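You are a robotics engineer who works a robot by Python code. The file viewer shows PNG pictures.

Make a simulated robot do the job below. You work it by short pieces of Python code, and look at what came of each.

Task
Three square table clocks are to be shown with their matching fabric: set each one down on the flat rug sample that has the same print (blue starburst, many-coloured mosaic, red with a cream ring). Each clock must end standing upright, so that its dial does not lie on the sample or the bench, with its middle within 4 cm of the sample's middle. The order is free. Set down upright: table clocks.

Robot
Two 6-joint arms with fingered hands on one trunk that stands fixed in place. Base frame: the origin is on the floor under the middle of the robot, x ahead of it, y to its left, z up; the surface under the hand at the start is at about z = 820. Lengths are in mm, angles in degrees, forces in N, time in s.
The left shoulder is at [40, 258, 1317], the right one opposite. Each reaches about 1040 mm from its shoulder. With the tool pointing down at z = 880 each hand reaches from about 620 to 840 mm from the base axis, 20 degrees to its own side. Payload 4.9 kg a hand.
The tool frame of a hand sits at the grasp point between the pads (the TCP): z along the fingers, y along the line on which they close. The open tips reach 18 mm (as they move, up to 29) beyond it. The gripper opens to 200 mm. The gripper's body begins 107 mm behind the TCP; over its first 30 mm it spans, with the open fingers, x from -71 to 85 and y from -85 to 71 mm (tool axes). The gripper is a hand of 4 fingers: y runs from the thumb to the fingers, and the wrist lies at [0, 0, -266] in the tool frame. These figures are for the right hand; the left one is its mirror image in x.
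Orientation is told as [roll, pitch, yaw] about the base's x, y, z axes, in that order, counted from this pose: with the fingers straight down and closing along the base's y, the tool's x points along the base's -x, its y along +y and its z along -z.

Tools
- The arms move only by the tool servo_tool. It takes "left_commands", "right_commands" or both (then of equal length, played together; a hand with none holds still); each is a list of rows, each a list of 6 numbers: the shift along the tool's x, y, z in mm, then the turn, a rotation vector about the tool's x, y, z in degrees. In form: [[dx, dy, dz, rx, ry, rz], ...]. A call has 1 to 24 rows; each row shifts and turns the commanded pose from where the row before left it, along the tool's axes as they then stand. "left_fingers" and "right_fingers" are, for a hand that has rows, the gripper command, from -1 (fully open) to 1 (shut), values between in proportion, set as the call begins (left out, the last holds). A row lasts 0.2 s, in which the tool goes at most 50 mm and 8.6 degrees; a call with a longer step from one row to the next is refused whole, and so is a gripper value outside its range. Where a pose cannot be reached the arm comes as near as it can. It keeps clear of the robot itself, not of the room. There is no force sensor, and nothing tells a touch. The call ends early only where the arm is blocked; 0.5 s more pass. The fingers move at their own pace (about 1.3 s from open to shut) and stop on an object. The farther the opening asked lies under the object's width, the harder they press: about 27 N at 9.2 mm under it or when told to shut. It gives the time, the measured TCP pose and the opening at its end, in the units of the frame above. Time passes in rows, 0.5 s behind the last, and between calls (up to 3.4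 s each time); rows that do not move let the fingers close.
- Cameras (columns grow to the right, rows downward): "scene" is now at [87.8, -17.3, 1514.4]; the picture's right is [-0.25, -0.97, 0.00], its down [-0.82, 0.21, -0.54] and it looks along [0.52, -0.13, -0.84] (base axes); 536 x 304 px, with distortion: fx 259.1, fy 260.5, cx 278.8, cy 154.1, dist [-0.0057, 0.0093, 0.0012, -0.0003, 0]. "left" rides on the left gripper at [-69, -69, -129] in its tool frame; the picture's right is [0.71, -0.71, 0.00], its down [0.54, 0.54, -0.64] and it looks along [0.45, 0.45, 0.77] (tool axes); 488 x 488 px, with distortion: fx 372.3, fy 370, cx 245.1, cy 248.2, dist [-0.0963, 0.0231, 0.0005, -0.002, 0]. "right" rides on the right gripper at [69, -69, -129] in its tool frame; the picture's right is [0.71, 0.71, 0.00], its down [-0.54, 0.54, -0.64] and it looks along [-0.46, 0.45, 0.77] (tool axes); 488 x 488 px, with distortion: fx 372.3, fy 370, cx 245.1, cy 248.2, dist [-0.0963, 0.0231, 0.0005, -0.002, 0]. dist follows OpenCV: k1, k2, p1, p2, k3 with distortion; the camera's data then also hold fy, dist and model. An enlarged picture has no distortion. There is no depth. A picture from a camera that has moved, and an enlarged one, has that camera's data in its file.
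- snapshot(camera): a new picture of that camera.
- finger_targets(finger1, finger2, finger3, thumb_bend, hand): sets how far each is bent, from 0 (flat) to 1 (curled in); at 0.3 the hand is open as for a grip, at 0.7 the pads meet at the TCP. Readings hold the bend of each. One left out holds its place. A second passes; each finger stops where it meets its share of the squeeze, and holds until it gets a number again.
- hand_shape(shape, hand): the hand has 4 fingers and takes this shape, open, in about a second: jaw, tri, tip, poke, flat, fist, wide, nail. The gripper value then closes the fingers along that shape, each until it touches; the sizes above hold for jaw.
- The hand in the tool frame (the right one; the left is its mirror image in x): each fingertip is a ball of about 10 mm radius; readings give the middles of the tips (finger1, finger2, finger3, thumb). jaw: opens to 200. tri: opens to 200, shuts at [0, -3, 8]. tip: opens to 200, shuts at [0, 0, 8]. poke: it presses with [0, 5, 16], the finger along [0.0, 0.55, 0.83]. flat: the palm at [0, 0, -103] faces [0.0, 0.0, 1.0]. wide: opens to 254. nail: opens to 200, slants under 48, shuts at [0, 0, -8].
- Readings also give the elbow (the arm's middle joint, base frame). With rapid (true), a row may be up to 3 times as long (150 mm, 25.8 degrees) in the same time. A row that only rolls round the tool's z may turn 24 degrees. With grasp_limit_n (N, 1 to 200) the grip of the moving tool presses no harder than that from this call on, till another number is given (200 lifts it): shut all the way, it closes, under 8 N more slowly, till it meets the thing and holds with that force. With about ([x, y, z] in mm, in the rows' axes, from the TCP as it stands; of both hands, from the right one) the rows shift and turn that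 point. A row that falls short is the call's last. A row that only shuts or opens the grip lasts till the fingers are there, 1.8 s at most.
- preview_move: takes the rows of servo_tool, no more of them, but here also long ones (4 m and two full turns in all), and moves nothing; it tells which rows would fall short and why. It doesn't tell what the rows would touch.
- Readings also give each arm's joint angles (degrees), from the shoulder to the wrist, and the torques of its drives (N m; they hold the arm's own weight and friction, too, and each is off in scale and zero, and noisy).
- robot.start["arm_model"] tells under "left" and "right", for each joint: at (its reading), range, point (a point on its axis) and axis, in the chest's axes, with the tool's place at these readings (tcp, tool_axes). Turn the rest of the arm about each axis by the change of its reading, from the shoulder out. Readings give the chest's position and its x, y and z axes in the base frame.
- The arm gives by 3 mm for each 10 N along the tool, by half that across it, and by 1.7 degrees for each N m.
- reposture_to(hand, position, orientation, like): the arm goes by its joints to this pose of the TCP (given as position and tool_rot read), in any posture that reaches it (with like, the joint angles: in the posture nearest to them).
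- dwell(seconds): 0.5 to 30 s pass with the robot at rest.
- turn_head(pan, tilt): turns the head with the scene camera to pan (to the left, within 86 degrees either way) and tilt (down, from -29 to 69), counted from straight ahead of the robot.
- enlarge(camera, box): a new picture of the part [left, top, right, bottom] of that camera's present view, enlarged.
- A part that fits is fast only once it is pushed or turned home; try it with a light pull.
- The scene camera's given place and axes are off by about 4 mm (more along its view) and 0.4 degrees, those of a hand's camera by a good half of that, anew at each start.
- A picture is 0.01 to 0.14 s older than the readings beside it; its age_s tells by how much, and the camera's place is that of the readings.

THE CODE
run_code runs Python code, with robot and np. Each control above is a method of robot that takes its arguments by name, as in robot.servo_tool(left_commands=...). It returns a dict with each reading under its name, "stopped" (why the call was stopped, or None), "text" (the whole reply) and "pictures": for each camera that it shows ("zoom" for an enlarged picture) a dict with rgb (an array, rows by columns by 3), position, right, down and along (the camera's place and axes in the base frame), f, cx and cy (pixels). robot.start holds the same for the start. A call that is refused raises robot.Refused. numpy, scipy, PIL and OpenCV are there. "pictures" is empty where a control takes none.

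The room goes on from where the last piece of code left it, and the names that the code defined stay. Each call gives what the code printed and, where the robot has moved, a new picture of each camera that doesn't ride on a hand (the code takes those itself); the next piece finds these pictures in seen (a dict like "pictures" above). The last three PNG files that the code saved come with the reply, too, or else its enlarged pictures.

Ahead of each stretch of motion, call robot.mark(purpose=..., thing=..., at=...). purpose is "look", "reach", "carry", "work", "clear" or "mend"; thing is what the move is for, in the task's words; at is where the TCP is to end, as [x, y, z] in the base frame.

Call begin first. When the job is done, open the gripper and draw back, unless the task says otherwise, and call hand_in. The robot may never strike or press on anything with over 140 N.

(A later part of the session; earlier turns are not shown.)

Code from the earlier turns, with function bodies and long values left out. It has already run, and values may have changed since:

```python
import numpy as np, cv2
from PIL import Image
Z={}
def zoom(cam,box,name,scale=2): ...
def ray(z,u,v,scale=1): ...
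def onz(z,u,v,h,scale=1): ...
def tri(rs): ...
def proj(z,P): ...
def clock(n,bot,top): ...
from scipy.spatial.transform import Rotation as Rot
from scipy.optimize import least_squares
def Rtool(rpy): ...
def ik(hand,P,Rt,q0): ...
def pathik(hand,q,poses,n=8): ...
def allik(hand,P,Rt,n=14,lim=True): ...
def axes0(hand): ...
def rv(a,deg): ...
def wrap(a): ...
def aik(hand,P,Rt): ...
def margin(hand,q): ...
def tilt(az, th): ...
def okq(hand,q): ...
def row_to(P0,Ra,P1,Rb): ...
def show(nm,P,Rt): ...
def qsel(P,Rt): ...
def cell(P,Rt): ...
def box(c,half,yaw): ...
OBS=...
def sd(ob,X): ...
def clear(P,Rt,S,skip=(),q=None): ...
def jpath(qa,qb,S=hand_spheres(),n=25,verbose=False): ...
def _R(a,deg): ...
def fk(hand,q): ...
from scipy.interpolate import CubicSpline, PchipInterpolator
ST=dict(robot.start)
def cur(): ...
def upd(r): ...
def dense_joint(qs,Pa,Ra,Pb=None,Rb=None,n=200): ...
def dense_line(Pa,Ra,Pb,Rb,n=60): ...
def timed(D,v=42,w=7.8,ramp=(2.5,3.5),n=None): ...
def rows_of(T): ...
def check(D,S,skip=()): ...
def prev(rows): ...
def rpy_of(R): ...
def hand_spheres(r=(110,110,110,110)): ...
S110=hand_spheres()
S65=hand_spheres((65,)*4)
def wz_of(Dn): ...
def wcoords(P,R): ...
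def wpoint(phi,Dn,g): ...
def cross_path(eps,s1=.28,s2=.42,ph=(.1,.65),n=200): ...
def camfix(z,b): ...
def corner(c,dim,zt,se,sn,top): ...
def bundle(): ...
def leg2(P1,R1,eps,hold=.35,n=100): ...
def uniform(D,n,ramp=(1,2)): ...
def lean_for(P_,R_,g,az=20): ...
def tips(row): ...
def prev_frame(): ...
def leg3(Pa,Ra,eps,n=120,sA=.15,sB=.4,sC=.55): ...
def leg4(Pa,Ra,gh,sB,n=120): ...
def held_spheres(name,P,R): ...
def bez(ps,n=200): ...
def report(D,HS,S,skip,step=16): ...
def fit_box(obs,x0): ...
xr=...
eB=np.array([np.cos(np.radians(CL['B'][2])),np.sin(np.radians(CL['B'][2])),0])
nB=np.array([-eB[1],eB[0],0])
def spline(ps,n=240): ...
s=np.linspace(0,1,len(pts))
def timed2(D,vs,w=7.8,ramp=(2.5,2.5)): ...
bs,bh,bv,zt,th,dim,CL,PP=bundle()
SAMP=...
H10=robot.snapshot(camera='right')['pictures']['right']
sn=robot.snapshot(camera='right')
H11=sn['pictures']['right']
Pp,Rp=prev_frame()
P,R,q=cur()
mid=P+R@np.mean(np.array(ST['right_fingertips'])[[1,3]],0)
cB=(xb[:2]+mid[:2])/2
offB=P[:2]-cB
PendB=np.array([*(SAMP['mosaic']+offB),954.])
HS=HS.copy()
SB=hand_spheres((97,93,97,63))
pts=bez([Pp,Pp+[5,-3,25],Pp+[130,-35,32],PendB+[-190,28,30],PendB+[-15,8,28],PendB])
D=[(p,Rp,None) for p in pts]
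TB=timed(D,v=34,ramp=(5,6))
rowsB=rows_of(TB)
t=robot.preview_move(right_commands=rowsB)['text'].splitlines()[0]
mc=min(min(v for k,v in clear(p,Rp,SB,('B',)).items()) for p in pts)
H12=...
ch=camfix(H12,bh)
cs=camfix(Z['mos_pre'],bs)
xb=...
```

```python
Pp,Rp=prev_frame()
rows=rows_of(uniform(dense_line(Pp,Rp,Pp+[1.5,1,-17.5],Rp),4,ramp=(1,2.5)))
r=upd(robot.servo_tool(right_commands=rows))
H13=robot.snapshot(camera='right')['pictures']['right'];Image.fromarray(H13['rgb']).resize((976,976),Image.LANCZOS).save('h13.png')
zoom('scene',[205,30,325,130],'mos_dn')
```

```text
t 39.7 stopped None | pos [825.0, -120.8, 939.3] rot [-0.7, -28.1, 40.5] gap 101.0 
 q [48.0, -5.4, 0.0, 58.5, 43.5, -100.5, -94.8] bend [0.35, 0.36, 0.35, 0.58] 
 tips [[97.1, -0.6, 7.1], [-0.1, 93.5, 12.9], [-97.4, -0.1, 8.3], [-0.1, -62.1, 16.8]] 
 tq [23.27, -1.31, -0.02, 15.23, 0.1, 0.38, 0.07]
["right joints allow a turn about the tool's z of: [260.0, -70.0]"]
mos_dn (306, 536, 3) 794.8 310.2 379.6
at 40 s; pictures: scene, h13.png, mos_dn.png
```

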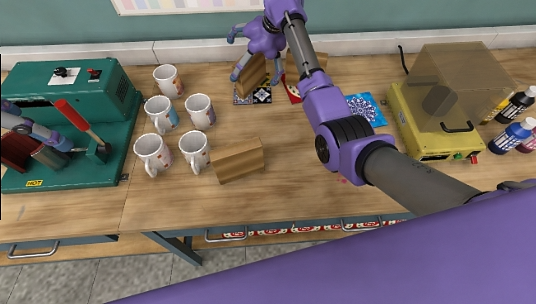

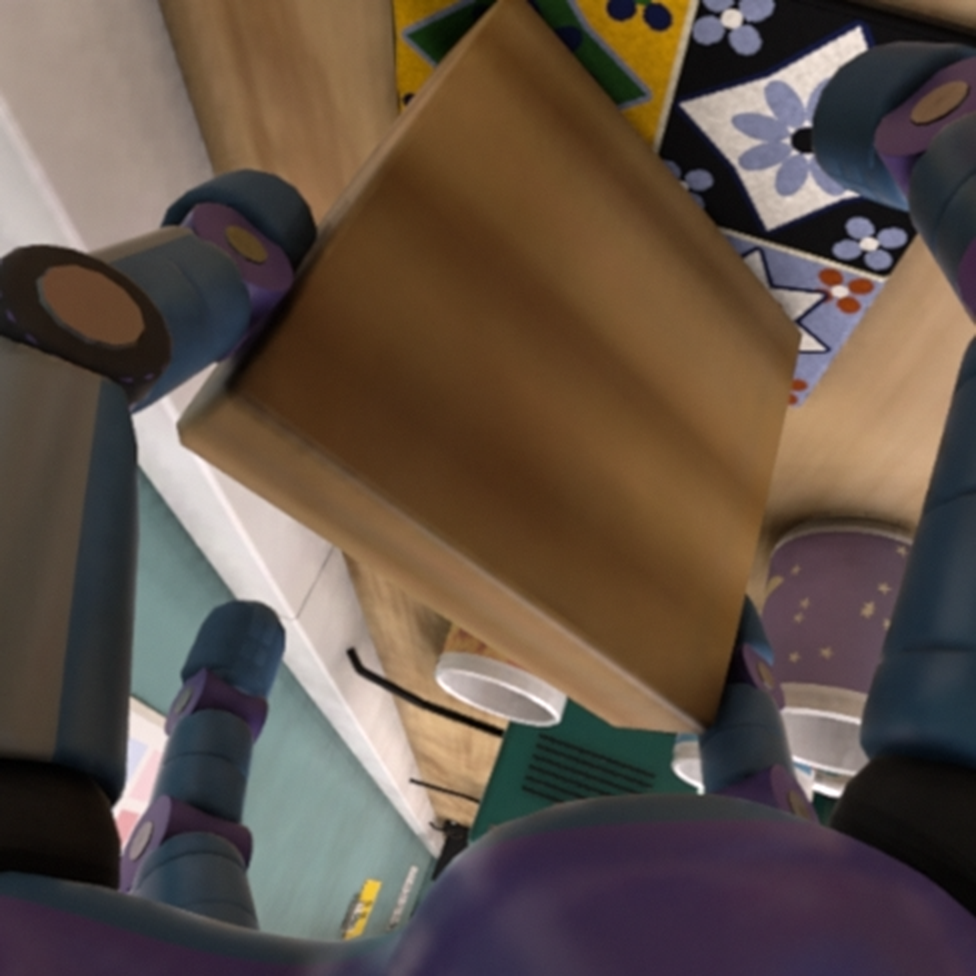

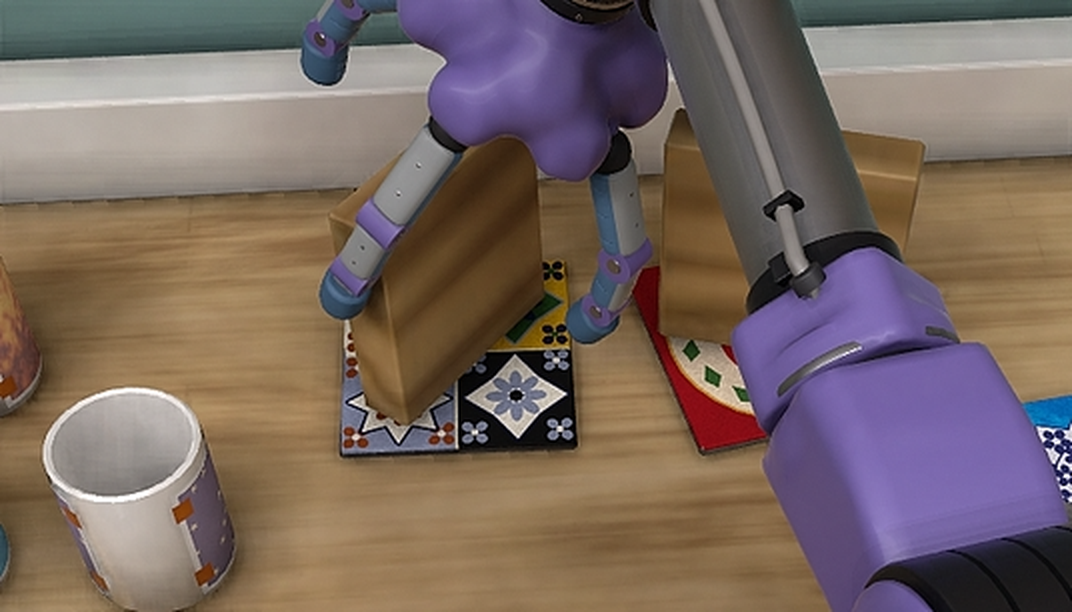

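```python
robot.mark(purpose='clear',thing='mosaic table clock',at=[760,-160,1000])
r=upd(robot.servo_tool(right_commands=[[0,0,0,0,0,0]],right_fingers=-1))
H14=robot.snapshot(camera='right')['pictures']['right'];Image.fromarray(H14['rgb']).resize((976,976),Image.LANCZOS).save('h14.png')
zoom('scene',[205,30,325,130],'mos_rel')
```

```text
t 41.2 stopped None | pos [824.5, -122.7, 936.5] rot [-0.1, -27.9, 40.3] gap 199.6 
 q [48.1, -5.3, 0.0, 57.9, 43.8, -100.4, -94.9] bend [0.3, 0.3, 0.3, 0.3] 
 tips [[110.2, -0.5, 8.0], [0.2, 110.6, 7.9], [-109.2, 0.2, 8.0], [0.5, -109.7, 7.9]] 
 tq [26.34, -1.09, -0.14, 18.51, 0.23, 0.64, 0.03]
["right joints allow a turn about the tool's z of: [260.0, -70.0]"]
mos_rel (306, 536, 3) 794.8 310.2 379.6
at 41 s; pictures: scene, h14.png, mos_rel.png
```

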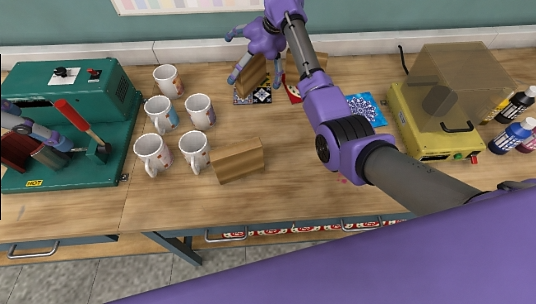

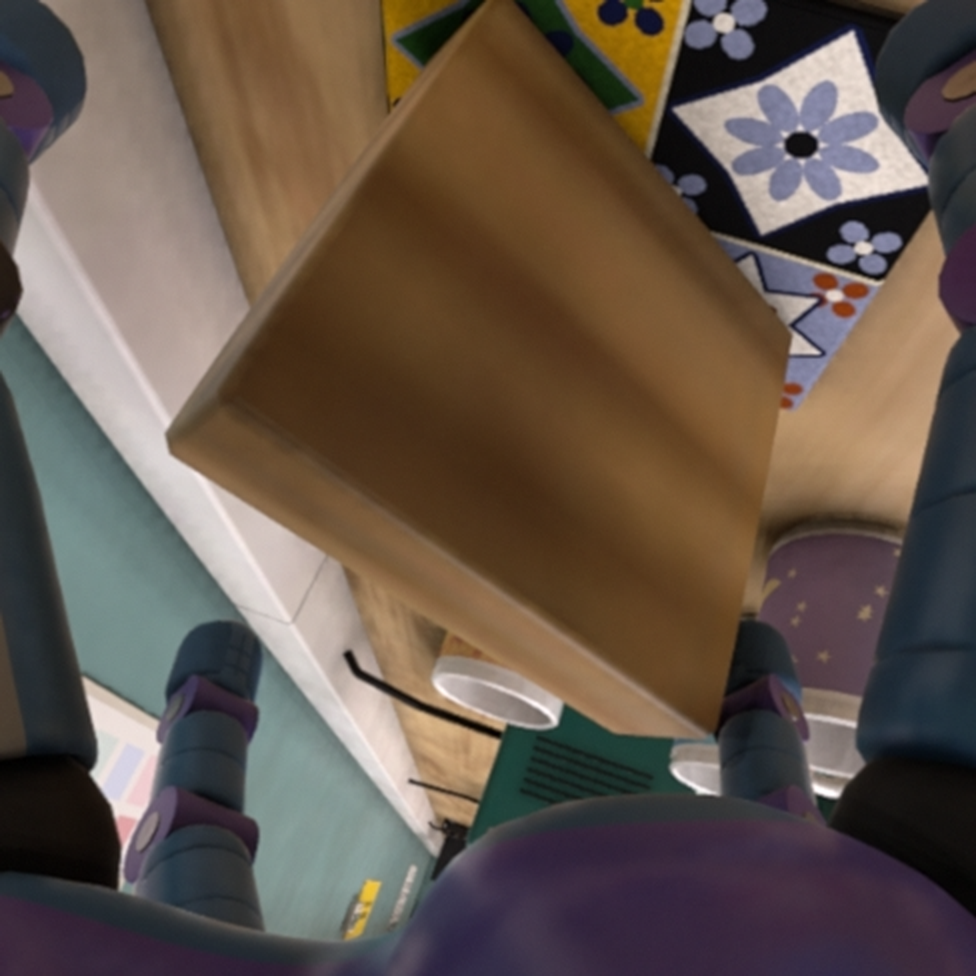

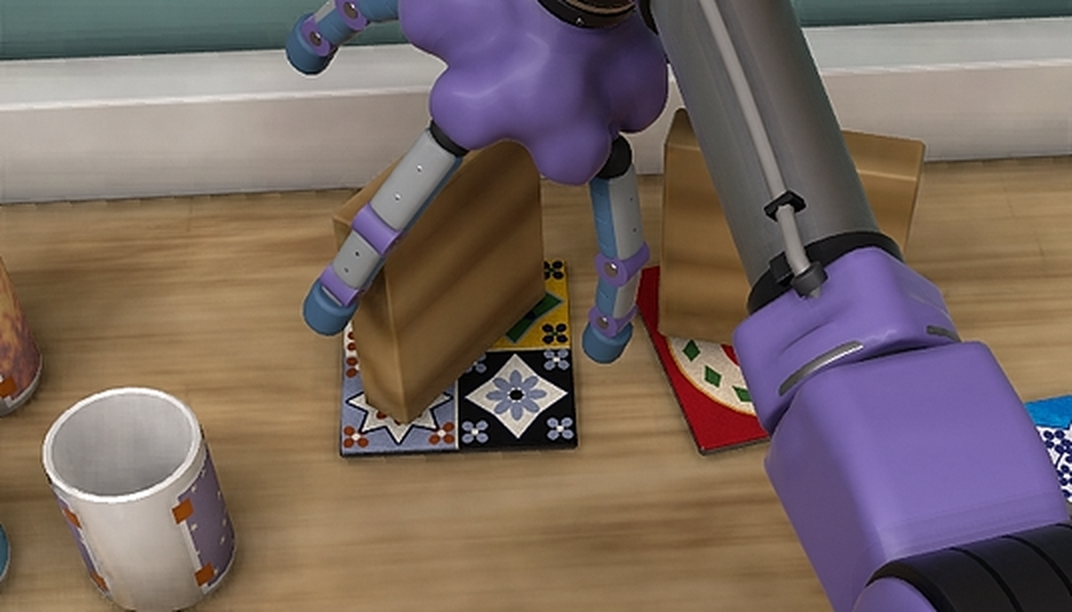

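```python
ch=camfix(H14,bh);cs=camfix(Z['mos_rel'],bs)
xm=fit_box([(ch,1,-1,1,162,448),(ch,1,1,1,217,391),(ch,-1,1,1,719,739),(ch,-1,1,0,793,337),(cs,-1,1,0,406,427),(cs,1,1,0,545,298),(cs,-1,-1,0,363,405),(cs,-1,-1,1,330,216)],[820,-107,895,0,0,-50])
OBS['B']=box([xm[0],xm[1],895],[68.6,16.4,69],xm[5]);OBS['C']=box([xr[0],xr[1],896],[68.6,16.4,69],xr[5])
Pp,Rp=prev_frame()
azA=CL['A'][2];eA=np.array([np.cos(np.radians(azA)),np.sin(np.radians(azA)),0]);nA=np.array([eA[1],-eA[0],0])
RA=tilt(azA,54)@Rtool([0,0,azA-45]);PA=np.array([*CL['A'][:2],917.])-10*eA-6*RA[:,2]
print(PA,qsel(PA,RA))
way=[Pp,Pp-nB*22-eB*12+[0,0,28],Pp-nB*75-eB*40+[0,0,52],[630,-165,985],[520,-150,960],PA-eA*60+[4,0,20],PA]
pts,d=spline(way)
th_=PchipInterpolator(d,[28,28,30,42,52,54,54])(s); az_=PchipInterpolator(d,[40.3,40.3,42,62,86,azA-1,azA])(s); yw=PchipInterpolator(d,[40.3,40.3,41,45,50,azA-45,azA-45])(s)
D=[(p,tilt(a,t)@Rtool([0,0,y]),None) for p,a,t,y in zip(pts,az_,th_,yw)];D[0]=(Pp,Rp,None)
report(D,None,S110,(),step=10);check([(p,R_,qsel(p,R_)) for p,R_,_ in D],S110)
T=timed2(D,([0,d[1],d[2],d[3],d[4],d[5],1],[22,28,38,42,36,26,18]),ramp=(2,2));rows=rows_of(T);prev(rows)
```

```text
pose [ 818.7 -106.6  897.     0.     0.4  -49.3] res [ 1.2 -1.   1.4  0.3 -0.1 -0.5  1.3 -0.9  0.1 -0.1 -0.8 -1.2  0.2 -0.9
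 -0.4 -1.8]
bottom z [np.float64(828.4), np.float64(828.4), np.float64(827.5), np.float64(827.5)]
[474.9 -19.1 920.5] [   7.3   -4.8    0.   105.6  107.3 -140.6  -65.8]
[ 825.5 -121.9  937. ] lean 28 az 40 q [  48.4   -5.1    0.    57.5   44.  -100.2  -95.1] hand:B 5
[ 816.1 -123.7  950.6] lean 28 az 40 q [  47.1   -5.2    0.    61.6   45.7 -104.2  -92.8] hand:B 15
[ 804.7 -126.1  962.1] lean 28 az 40 q [  45.6   -5.2    0.    66.    47.5 -108.1  -90.3] hand:B 25
[ 791.  -129.   971.6] lean 28 az 40 q [  43.7   -5.1    0.    70.7   49.6 -112.   -88. ] hand:C 33
[ 774.6 -132.6  980.7] lean 29 az 41 q [  41.4   -4.8    0.    76.    52.3 -115.9  -85.6] hand:C 26
[ 756.4 -136.7  987.2] lean 29 az 41 q [  38.8   -4.3    0.    81.4   55.4 -119.3  -83.4] hand:C 19
[ 737.7 -140.9  989. ] lean 30 az 42 q [  35.9   -3.5    0.    86.3   58.4 -121.7  -81.8] hand:C 11
[ 717.8 -146.3  988.7] lean 32 az 44 q [  32.7   -1.9    0.    91.1   62.8 -123.1  -80.6] hand:C 5
[ 696.8 -152.6  988.2] lean 34 az 48 q [  29.5    0.9    0.    95.4   68.9 -123.5  -79.5] hand:C 13
[ 675.  -158.5  987.4] lean 37 az 52 q [  26.3    4.5    0.    98.9   75.9 -122.9  -78.5] hand:C 28
[ 653.2 -163.   986.3] lean 39 az 57 q [  23.4    8.4    0.   101.5   83.  -121.6  -78. ] hand:C 45
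[ 631.8 -165.   985.1] lean 42 az 62 q [  20.8   11.7    0.   103.5   89.2 -120.2  -77.6] hand:A 63
[ 609.7 -164.5  982.8] lean 44 az 66 q [  18.3   14.6    0.   105.2   94.8 -119.   -77.4] hand:A 50
[ 586.  -162.7  978.6] lean 46 az 71 q [  15.8   17.2    0.   106.3  100.6 -118.   -77.6] hand:A 45
[ 562.6 -160.   973.2] lean 48 az 76 q [  13.5   19.3    0.   106.8  106.1 -117.8  -77.7] hand:A 45
[ 541.6 -156.3  967.4] lean 50 az 81 q [  11.7   20.4    0.   106.8  110.9 -118.6  -77.4] hand:A 46
[ 524.7 -151.8  961.8] lean 52 az 85 q [  10.6   20.5    0.   106.6  114.6 -120.5  -76.4] hand:A 51
[ 512.8 -144.6  957. ] lean 52 az 88 q [  10.1   19.5    0.   106.3  116.8 -123.2  -74.6] hand:table 54
[ 502.8 -129.   952.5] lean 53 az 91 q [   9.9   16.6    0.   106.1  117.9 -127.2  -71.8] hand:table 51
[ 494.4 -108.5  947.8] lean 54 az 93 q [   9.8   12.7    0.   106.   118.1 -131.5  -68.6] hand:table 48
[488.  -87.6 943. ] lean 54 az 95 q [   9.6    8.6    0.   105.9  117.2 -135.2  -66.1] hand:table 45
[483.3 -69.6 937.7] lean 54 az 96 q [   9.     5.1    0.   106.1  115.4 -137.3  -65.1] hand:table 40
[479.3 -52.2 932.1] lean 54 az 96 q [   8.4    1.7    0.   106.2  113.  -138.9  -64.7] hand:table 35
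[476.3 -34.8 926.1] lean 54 az 96 q [   7.8   -1.7    0.   106.   110.3 -140.1  -64.9] hand:table 29
[474.9 -19.1 920.5] lean 54 az 96 q [   7.3   -4.8    0.   105.6  107.3 -140.6  -65.8] hand:table 24
clear {'table': 24, 'wall': 61, 'A': 38, 'B': 5, 'C': 5, 'm1': 60, 'm2': 75}
17 rows: every row is in reach
at 41 s; pictures: scene
```

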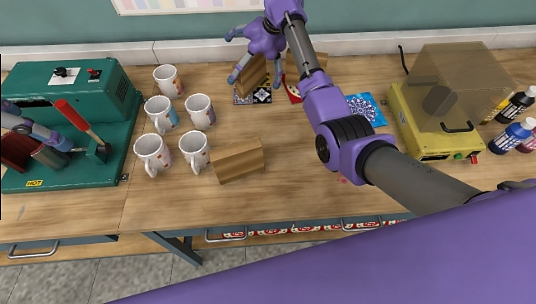

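```python
way=[Pp,Pp-nB*12-eB*13+[0,0,30],[770,-122,1006],[650,-130,1004],[530,-135,965],PA-eA*58+[5,0,20],PA]
pts,d=spline(way)
th_=PchipInterpolator(d,[28,28,29,40,51,54,54])(s); az_=PchipInterpolator(d,[40.3,40.3,41,57,84,azA-1,azA])(s); yw=PchipInterpolator(d,[40.3,40.3,41,45,50,azA-45,azA-45])(s)
D=[(p,tilt(a,t)@Rtool([0,0,y]),None) for p,a,t,y in zip(pts,az_,th_,yw)];D[0]=(Pp,Rp,None)
report(D,None,S110,(),step=10);check([(p,R_,qsel(p,R_)) for p,R_,_ in D],S110)
T=timed2(D,([0,d[1],d[2],d[3],d[4],d[5],1],[20,26,38,42,36,26,18]),ramp=(2,2));rows=rows_of(T);prev(rows)
```

```text
[ 825.5 -121.9  937. ] lean 28 az 40 q [  48.4   -5.1    0.    57.5   44.  -100.2  -95.1] hand:B 5
[ 818.4 -120.4  950.9] lean 28 az 40 q [  47.6   -5.4    0.    60.8   45.3 -103.7  -92.9] hand:B 16
[ 809.7 -119.7  964.5] lean 28 az 40 q [  46.7   -5.7    0.    64.4   46.7 -107.3  -90.5] hand:B 26
[ 799.5 -119.9  979.5] lean 28 az 40 q [  45.7   -5.9    0.    68.4   48.5 -111.3  -88. ] hand:B 30
[ 787.6 -120.7  995.8] lean 28 az 41 q [  44.6   -6.     0.    72.7   51.  -115.7  -85.3] hand:B 32
[ 773.8 -121.8 1005.5] lean 29 az 41 q [  42.9   -6.     0.    77.1   53.3 -119.2  -83.1] hand:B 38
[ 757.3 -122.8 1006. ] lean 30 az 42 q [  40.2   -5.8    0.    81.7   55.5 -121.4  -81.9] hand:B 41
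[ 737.2 -124.3 1005.8] lean 31 az 44 q [  36.8   -5.1    0.    87.    59.1 -123.3  -80.7] hand:C 35
[ 714.7 -125.9 1005.5] lean 33 az 47 q [  33.2   -3.7    0.    92.2   64.  -124.7  -79.4] hand:C 30
[ 691.1 -127.5 1005.1] lean 36 az 50 q [  29.7   -1.6    0.    97.    69.8 -125.5  -78.1] hand:C 36
[ 667.7 -129.  1004.5] lean 38 az 54 q [  26.5    0.8    0.   101.    75.8 -125.7  -76.8] hand:C 50
[ 645.7 -130.2 1003.8] lean 40 az 58 q [  23.6    3.4    0.   104.1   81.5 -125.4  -75.6] hand:C 67
[ 623.4 -131.4 1000.4] lean 42 az 62 q [  20.9    6.4    0.   106.4   87.3 -124.5  -74.9] hand:A 65
[ 600.3 -132.5  994. ] lean 45 az 67 q [  18.2    9.6    0.   107.8   93.4 -123.   -74.8] hand:A 52
[ 577.8 -133.6  985.9] lean 47 az 72 q [  15.7   12.5    0.   108.3   99.4 -121.8  -75. ] hand:A 46
[ 556.8 -134.4  977.1] lean 49 az 77 q [  13.7   14.8    0.   108.1  104.9 -121.5  -75.2] hand:A 44
[ 538.5 -134.9  968.9] lean 50 az 82 q [  12.1   16.3    0.   107.5  109.6 -122.2  -75. ] hand:A 43
[ 523.8 -133.7  962.2] lean 51 az 86 q [  11.1   16.8    0.   107.   113.2 -123.8  -74.1] hand:A 47
[ 510.3 -122.7  955.9] lean 53 az 89 q [  10.6   15.1    0.   106.5  115.7 -127.2  -71.7] hand:A 52
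[ 498.6 -105.   949.7] lean 53 az 93 q [  10.2   11.9    0.   106.1  117.  -131.5  -68.6] hand:table 50
[489.6 -85.7 943.7] lean 54 az 95 q [   9.8    8.2    0.   105.9  116.9 -135.3  -66. ] hand:table 45
[483.9 -69.  937.6] lean 54 az 96 q [   9.1    5.     0.   106.   115.2 -137.3  -65.1] hand:table 40
[479.3 -52.4 931.7] lean 54 az 96 q [   8.4    1.7    0.   106.2  113.  -138.8  -64.8] hand:table 34
[476.  -35.2 925.8] lean 54 az 96 q [   7.7   -1.7    0.   106.1  110.3 -140.   -65. ] hand:table 29
[474.9 -19.1 920.5] lean 54 az 96 q [   7.3   -4.8    0.   105.6  107.3 -140.6  -65.8] hand:table 24
clear {'table': 24, 'wall': 61, 'A': 38, 'B': 5, 'C': 30, 'm1': 60, 'm2': 75}
18 rows: every row is in reach
at 41 s; pictures: scene
```

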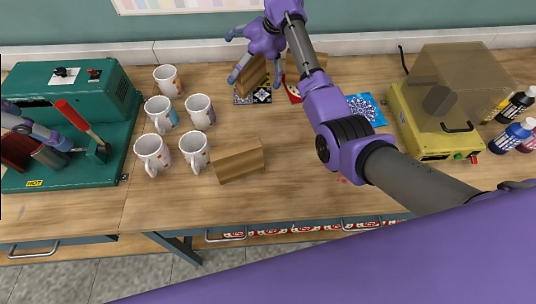

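```python
robot.mark(purpose='reach',thing='blue starburst table clock',at=[float(x) for x in PA])
r=upd(robot.servo_tool(right_commands=rows))
H15=robot.snapshot(camera='right')['pictures']['right'];Image.fromarray(H15['rgb']).resize((976,976),Image.LANCZOS).save('h15.png')
zoom('scene',[170,30,370,220],'A_pre',scale=3)
```

```text
t 45.3 stopped None | pos [474.6, -20.6, 920.2] rot [44.3, -34.9, 37.0] gap 200.0 
 q [7.3, -4.6, 0.0, 105.5, 107.7, -140.7, -65.8] bend [0.3, 0.3, 0.3, 0.3] 
 tips [[110.2, -0.5, 8.0], [0.6, 109.5, 8.0], [-109.2, 0.2, 8.0], [0.5, -109.7, 7.9]] 
 tq [13.16, -3.55, -0.22, 16.88, 0.77, 1.3, 0.07]
["right joints allow a turn about the tool's z of: [230.0, -100.0]"]
A_pre (306, 536, 3) 419.2 282.1 200.2
at 45 s; pictures: scene, h15.png, A_pre.png
```

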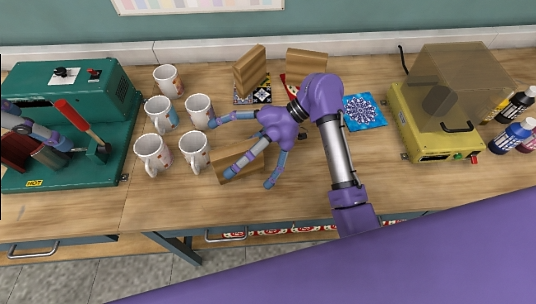

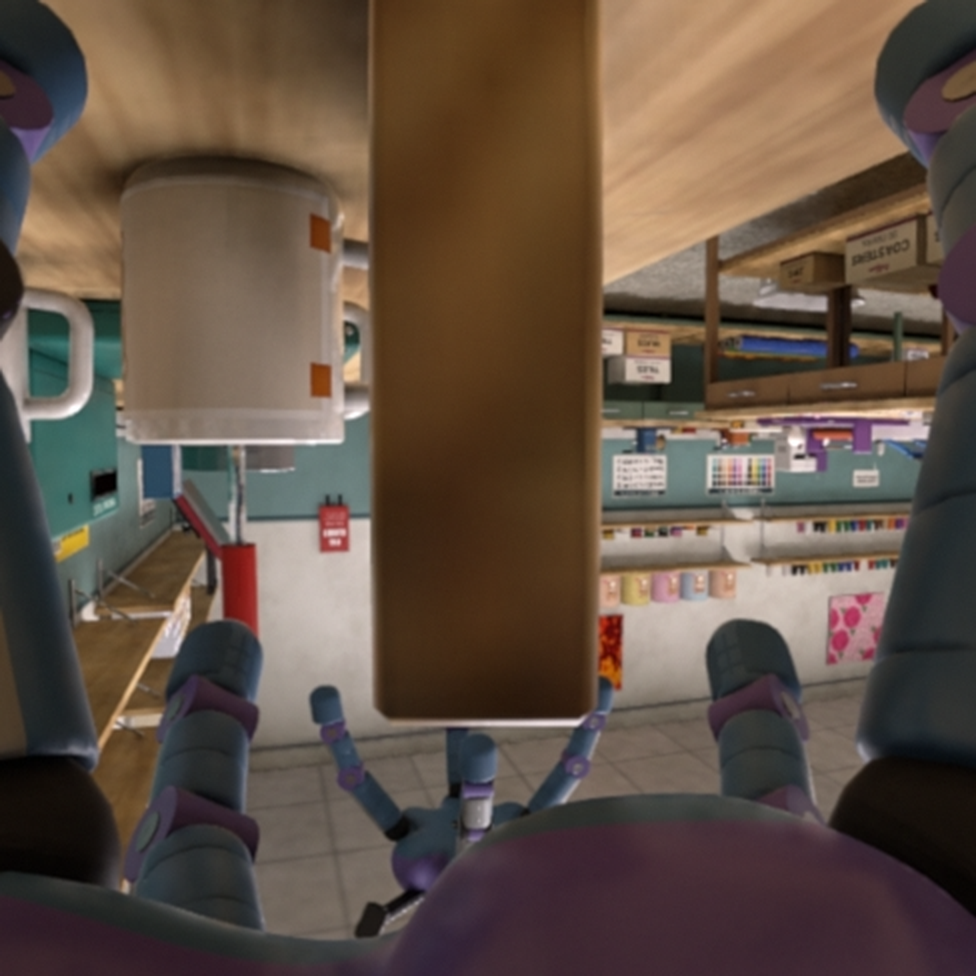

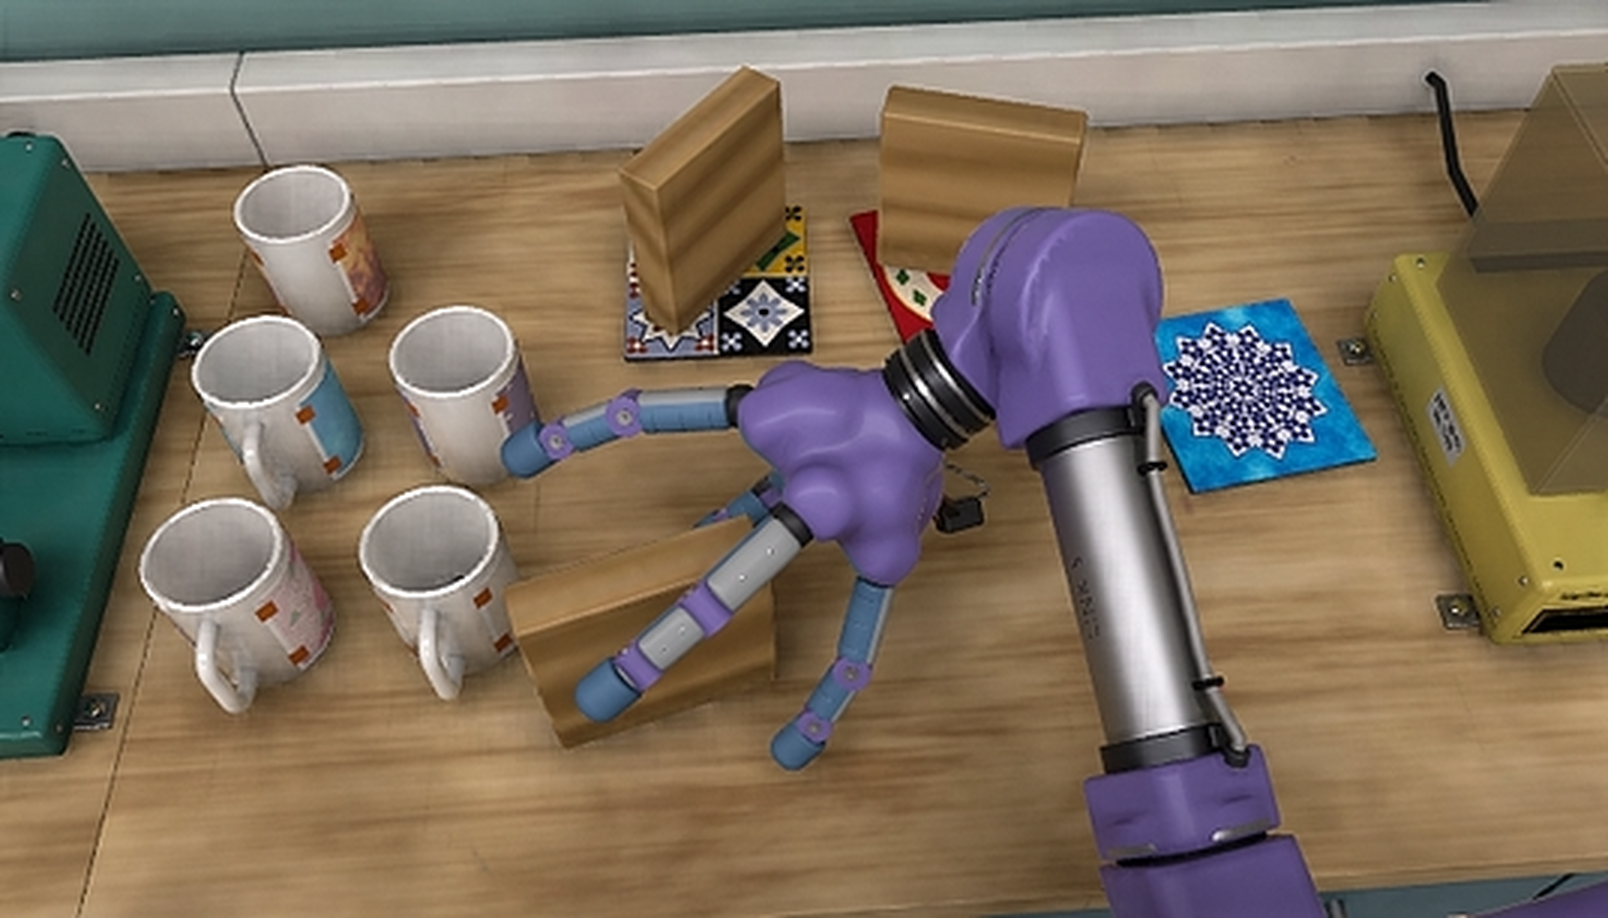

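```python
Pp,Rp=prev_frame();P,R,q=cur()
HS=held_spheres('A',P,R);S33=hand_spheres((33,)*4)
def planA(Pp,Rp,offA,azE,zE):
    rot=azE-azA
    Pend=np.array([*(SAMP['blue']+(rv([0,0,1],rot)@np.r_[offA,0])[:2]),zE])
    pts=bez([Pp,Pp+[0,-5,55],Pp+[120,-90,55],Pend+[0,150,30],Pend+[0,10,28],Pend])
    f=np.clip((pts[:,1]-Pp[1])/(Pend[1]-Pp[1]),0,1); f=np.maximum.accumulate(f)
    g=PchipInterpolator([0,.25,.5,.75,1],[0,.27,.55,.81,1])(f)
    return [(p,rv([0,0,1],rot*x)@Rp,None) for p,x in zip(pts,g)]
offA=P[:2]-CL['A'][:2]
D=planA(Pp,Rp,offA,-28,Pp[2]+7+22)
report(D,HS,S33,('A',),step=12)
T=timed(D,v=38,ramp=(4,4));prev(rows_of(T))
print({k:round(v) for k,v in clear(D[-1][0]-[0,0,22],D[-1][1],S65,('A',),qsel(D[-1][0]-[0,0,22],D[-1][1])).items()})
```

```text
[475.  -18.8 920.5] lean 54 az 96 q [   7.3   -4.8    0.   105.6  107.3 -140.6  -65.8] hand:m1 61 load: table 0 m1 10
[478.9 -23.3 935.2] lean 54 az 95 q [   7.9   -4.     0.   107.2  108.4 -140.6  -63.1] hand:m1 70 load: table 15 m1 10
[488.7 -33.7 946.6] lean 54 az 92 q [   8.3   -1.8    0.   108.6  107.3 -136.7  -62.3] hand:m1 86 load: table 26 m1 21
[502.1 -50.1 955.4] lean 54 az 87 q [   8.     1.6    0.   110.3  104.6 -129.8  -62.6] hand:table 96 load: table 35 m1 37
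[517.3 -72.  962. ] lean 54 az 80 q [   6.9    6.     0.   112.5  100.8 -120.6  -62.9] hand:table 98 load: table 42 m1 58
[532.8 -99.  966.9] lean 54 az 71 q [   4.8   11.2    0.   115.3   95.8 -109.7  -62.2] hand:table 104 load: table 47 m1 86
[ 547.5 -130.4  970.4] lean 54 az 61 q [  1.9  16.9   0.  118.4  89.5 -97.9 -59.6] hand:table 113 load: table 50 m1 121
[ 560.7 -165.3  972.8] lean 54 az 50 q [ -1.6  22.3   0.  121.8  81.1 -86.2 -53.9] hand:table 117 load: table 53 B 141
[ 571.9 -202.7  974.2] lean 54 az 38 q [ -5.1  26.6   0.  125.1  70.2 -76.9 -44.3] hand:table 119 load: table 54 B 150
[ 581.  -241.4  974.9] lean 54 az 25 q [ -7.6  28.9   0.  127.4  57.9 -72.1 -31.7] hand:table 119 load: table 55 C 124
[ 587.9 -280.4  974.8] lean 54 az 13 q [ -8.9  28.6   0.  128.8  45.7 -72.2 -18.5] hand:table 119 load: table 55 C 90
[ 592.9 -318.2  973.9] lean 54 az 2 q [ -8.8  26.8   0.  128.9  35.7 -75.3  -7.2] hand:C 117 load: table 54 C 63
[ 596.2 -353.7  972.1] lean 54 az -8 q [ -8.1  26.    0.  128.   29.  -78.4   1.8] hand:C 112 load: table 52 C 56
[ 598.1 -385.3  969.5] lean 54 az -15 q [ -7.1  26.1   0.  126.6  24.7 -81.2   9.1] hand:C 107 load: table 49 C 67
[ 599.1 -411.9  965.7] lean 54 az -21 q [ -6.3  26.6   0.  124.9  21.9 -83.3  14.8] hand:hood 104 load: table 45 C 93
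[ 599.4 -432.1  960.6] lean 54 az -25 q [ -5.8  27.2   0.  123.3  20.1 -84.4  18.8] hand:hood 85 load: table 40 mach 85
[ 599.5 -444.7  954.1] lean 54 az -27 q [ -5.7  27.5   0.  122.   18.8 -84.4  20.9] hand:hood 74 load: table 34 mach 70
[ 599.5 -448.   949.5] lean 54 az -28 q [ -5.8  27.4   0.  121.4  18.  -83.9  21.3] hand:hood 71 load: table 29 mach 66
21 rows: every row is in reach
{'hood': 58, 'mach': 56, 'table': 56, 'wall': 266, 'B': 304, 'C': 97, 'm1': 394, 'm2': 397, 'bottles': 292}
at 45 s; pictures: scene
```

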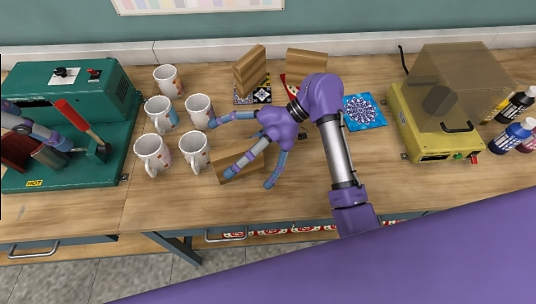

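```python
r=upd(robot.servo_tool(right_commands=[[0,0,0,0,0,0]],right_fingers=1))
H16=robot.snapshot(camera='right')['pictures']['right'];Image.fromarray(H16['rgb']).resize((976,976),Image.LANCZOS).save('h16.png')
zoom('scene',[190,100,310,200],'A_grip')
```

```text
t 50.8 stopped None | pos [474.7, -20.2, 920.6] rot [44.4, -35.0, 36.9] gap 51.6 
 q [7.3, -4.7, 0.0, 105.6, 107.7, -140.7, -65.8] bend [0.58, 0.59, 0.6, 0.6] 
 tips [[37.8, 0.4, 7.0], [0.6, 37.7, 9.3], [-35.4, 0.2, 9.1], [0.3, -36.3, 9.4]] 
 tq [12.98, -1.97, -0.27, 16.0, 0.79, 1.02, 0.03]
["right joints allow a turn about the tool's z of: [230.0, -100.0]"]
A_grip (306, 536, 3) 797.5 356.7 165.8
at 51 s; pictures: scene, h16.png, A_grip.png
```

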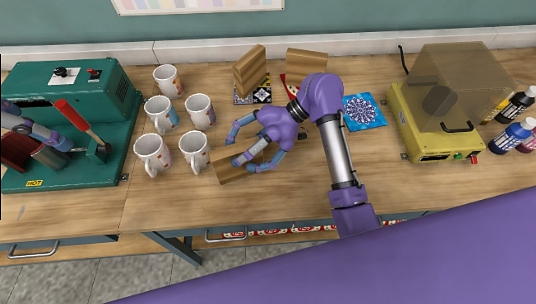

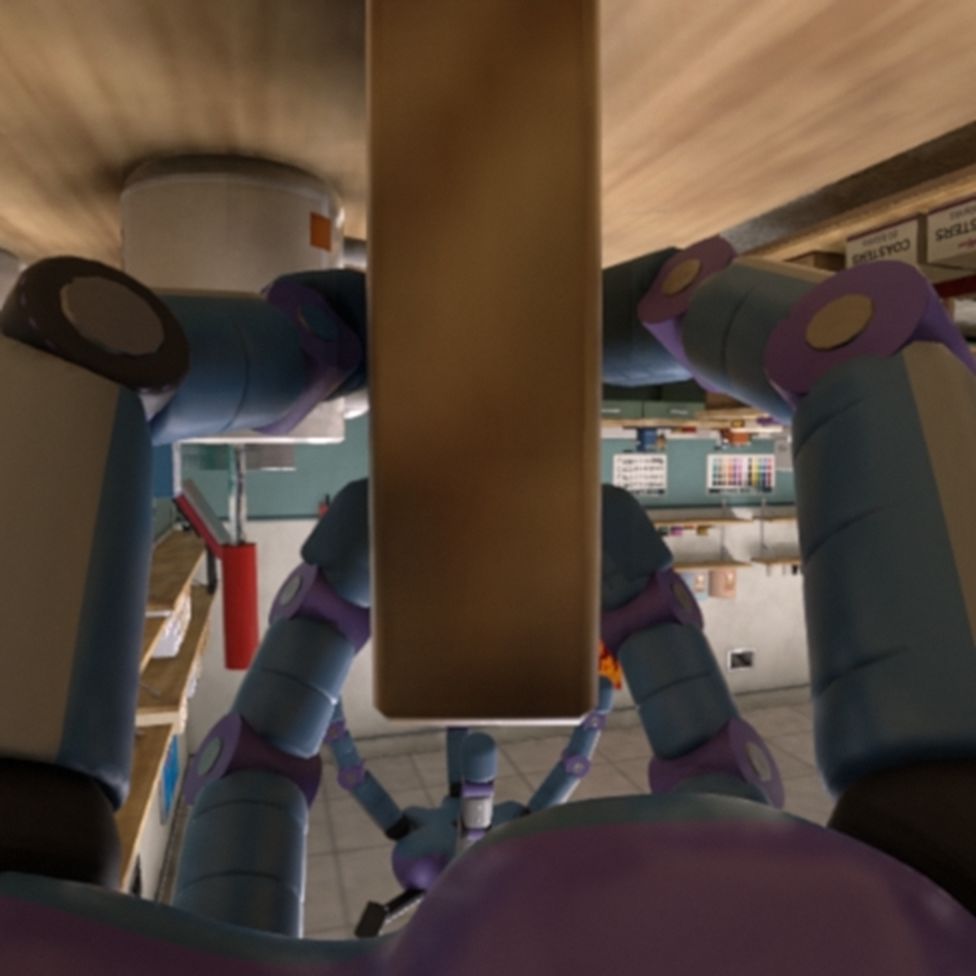

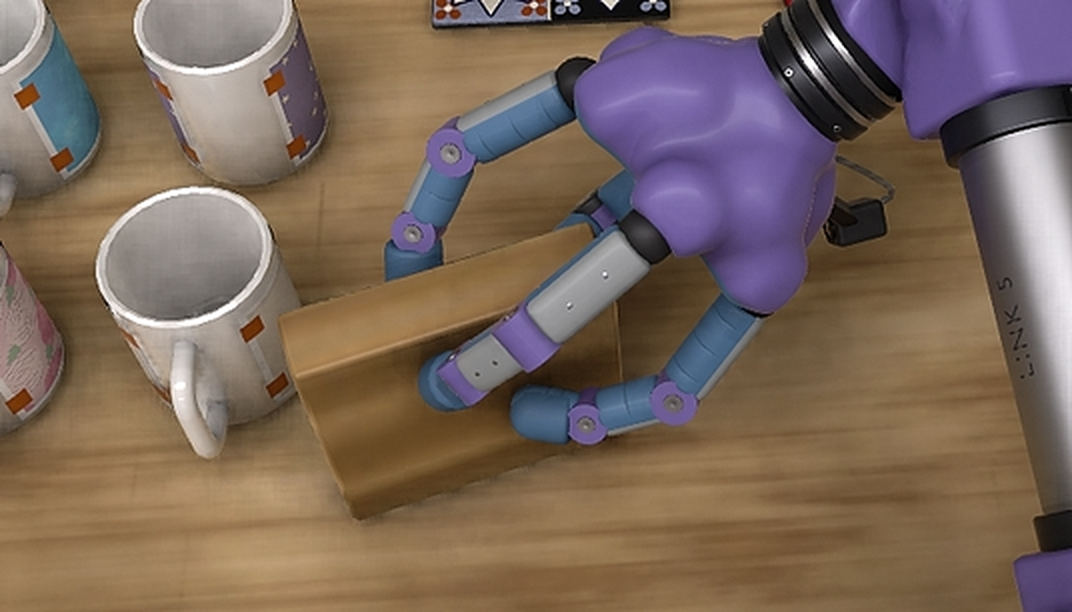

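```python
Pp,Rp=prev_frame();P,R,q=cur()
def planA(Pp,Rp,offA,azE,zE):
    rot=azE-azA
    Pend=np.array([*(SAMP['blue']+(rv([0,0,1],rot)@np.r_[offA,0])[:2]),zE])
    pts=bez([Pp,Pp+[1,-14,55],Pp+[115,-95,55],Pend+[0,150,30],Pend+[0,10,28],Pend])
    f=np.clip((pts[:,1]-Pp[1])/(Pend[1]-Pp[1]),0,1); f=np.maximum.accumulate(f)
    g=PchipInterpolator([0,.05,.25,.5,.75,1],[0,.02,.25,.55,.81,1])(f)
    return [(p,rv([0,0,1],rot*x)@Rp,None) for p,x in zip(pts,g)]
D=planA(Pp,Rp,P[:2]-CL['A'][:2],-28,Pp[2]+7+22)
check(D,HS,('A','table'))
T=timed(D,v=38,ramp=(4,4));rows=[[0.]*6]+rows_of(T)
t=robot.preview_move(right_commands=rows)['text'].splitlines()[0];print(len(rows),t)
if 'every' in t:
    robot.mark(purpose='carry',thing='blue starburst table clock to the blue starburst sample',at=[float(D[-1][0][0]),float(D[-1][0][1]),928.])
    r=upd(robot.servo_tool(right_commands=rows))
    H17=robot.snapshot(camera='right')['pictures']['right'];Image.fromarray(H17['rgb']).resize((976,976),Image.LANCZOS).save('h17.png')
    zoom('scene',[310,50,430,150],'blue_pre')
```

```text
clear {'hood': 92, 'mach': 65, 'C': 56, 'm1': 11, 'm2': 117}
22 every row is in reach
t 55.7 stopped None | pos [599.5, -448.0, 947.3] rot [44.0, -34.7, -87.3] gap 51.3 
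 q [-5.8, 27.6, 0.0, 121.3, 18.5, -84.1, 21.3] bend [0.62, 0.62, 0.63, 0.6] 
 tips [[30.9, 5.0, 5.9], [3.5, 30.7, 6.4], [-29.0, -4.8, 4.4], [-0.5, -31.5, 6.2]] 
 tq [10.79, 15.47, -0.17, 18.26, -0.94, 0.5, 0.02]
["right joints allow a turn about the tool's z of: [150.0, -190.0]"]
blue_pre (306, 536, 3) 795.5 -12.6 318.8
at 56 s; pictures: scene, h17.png, blue_pre.png
```

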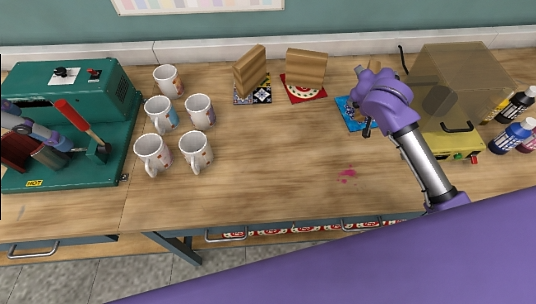

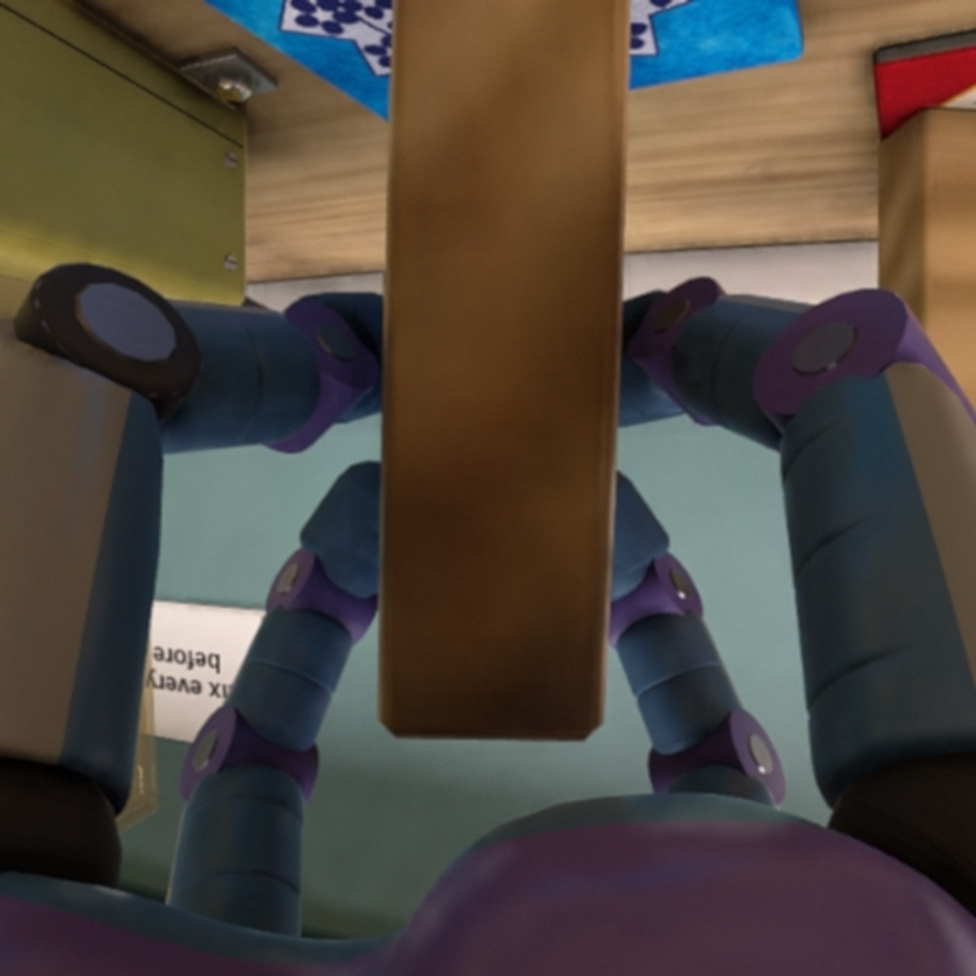

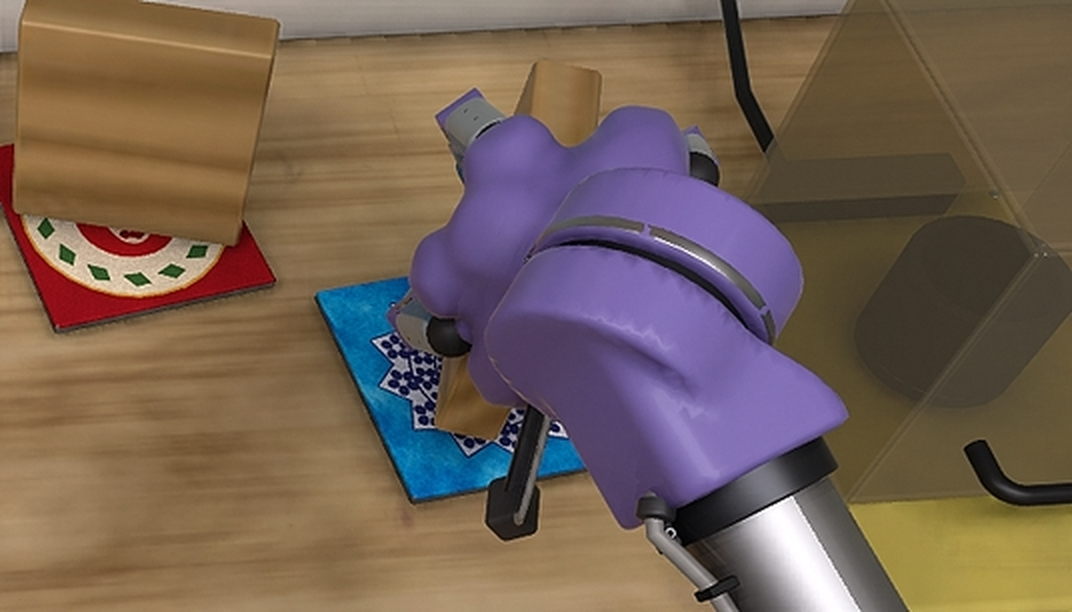

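```python
def bpt(x,se,sn,top): return x[:3]+Rot.from_euler('z',x[5],degrees=True).as_matrix()@Rot.from_euler('xy',x[3:5],degrees=True).as_matrix()@np.array([se*dim[0]/2,-sn*dim[1]/2,(top-.5)*dim[2]])
def fit_box2(obs,lines,x0):
    def f(x):
        o=[]
        for c,se,sn,top,u,v in obs:
            X=bpt(x,se,sn,top);d=(X-c['position'])@c['along'];o.append((proj(c,X)-((np.array([u,v])+.5)/2-.5))*d/c['f'])
        for c,se,sn,u,v in lines:
            a,b=bpt(x,se,sn,0),bpt(x,se,sn,1);o_,d=ray(c,u,v,2);n=np.cross(d,b-a);n/=np.linalg.norm(n);o.append([2*(a-o_)@n])
        return np.concatenate(o)
    s_=least_squares(f,np.array(x0,float));print('pose',s_.x,'res',s_.fun);print('bottom z near/far',[round(float(bpt(s_.x,a,b,0)[2]),1) for a in(-1,1) for b in (-1,1)]);return s_.x
ch=camfix(H17,bh);cs=camfix(Z['blue_pre'],bs)
xa=fit_box2([(cs,1,-1,1,535,58),(cs,1,1,1,604,71),(cs,-1,-1,0,433,428),(cs,-1,1,0,497,442),(ch,-1,1,1,378,737),(ch,-1,-1,1,603,741)],[(ch,-1,1,393,0),(ch,-1,-1,631,0)],[614,-456,915,0,0,-28])
ch=camfix(H16,bh);cs=camfix(Z['A_grip'],bs)
x0_=fit_box2([(cs,1,1,1,277,316),(cs,1,-1,1,295,376),(cs,1,-1,0,356,521),(cs,-1,1,1,588,221),(ch,-1,1,1,375,717),(ch,-1,-1,1,598,719)],[(ch,-1,1,366,0),(ch,-1,-1,599,0)],[473,-4,888,0,0,96])
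print(SAMP['blue'],tri([ray(camfix(H17,bh),803,56,2),ray(camfix(Z['s3'],bs),246,170,2)]))
```

```text
pose [ 609.3 -450.2  919.6    2.3   -1.8  -27.2] res [ 1.4 -0.5 -0.8 -1.2  2.8  1.9  0.8  0.9 -0.9 -0.9 -0.  -0.1 -2.2 -0.5]
bottom z near/far [849.2, 847.8, 853.5, 852.2]
pose [473.1  -4.3 889.3  -0.4  -0.1  96.5] res [ 0.1 -0.8  0.1  0.6  0.5 -0.   0.  -0.4  0.5  0.1 -0.3 -0.4 -1.1  1. ]
bottom z near/far [820.0, 820.2, 820.3, 820.5]
[ 613.7 -456.1] (array([ 695.1, -390.8,  824.5]), [np.float64(2.0010096008307734), np.float64(2.0010096008308675)])
at 56 s; pictures: none, as the robot has not moved
```

```python
Pp,Rp=prev_frame();print(Pp)
rows=rows_of(uniform(bez_D:=[(p,Rp,None) for p in bez([Pp,Pp+[3,-4,-8],Pp+[3,-4,-23]])],5,ramp=(1,3)))
r=upd(robot.servo_tool(right_commands=rows))
H18=robot.snapshot(camera='right')['pictures']['right'];Image.fromarray(H18['rgb']).resize((976,976),Image.LANCZOS).save('h18.png')
zoom('scene',[310,50,430,150],'blue_dn')
```

```text
[ 600.1 -448.1  949.4]
t 57.2 stopped None | pos [602.0, -452.3, 928.4] rot [44.5, -35.1, -87.7] gap 51.3 
 q [-6.8, 26.1, 0.0, 118.8, 14.8, -79.3, 19.8] bend [0.62, 0.62, 0.63, 0.6] 
 tips [[30.9, 5.0, 5.9], [3.5, 30.7, 6.4], [-29.0, -4.8, 4.4], [-0.5, -31.5, 6.2]] 
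 tq [9.5, 15.2, -0.27, 16.49, -0.71, 0.57, 0.08]
["right joints allow a turn about the tool's z of: [150.0, -190.0]"]
blue_dn (306, 536, 3) 795.5 -12.6 318.8
at 57 s; pictures: scene, h18.png, blue_dn.png
```

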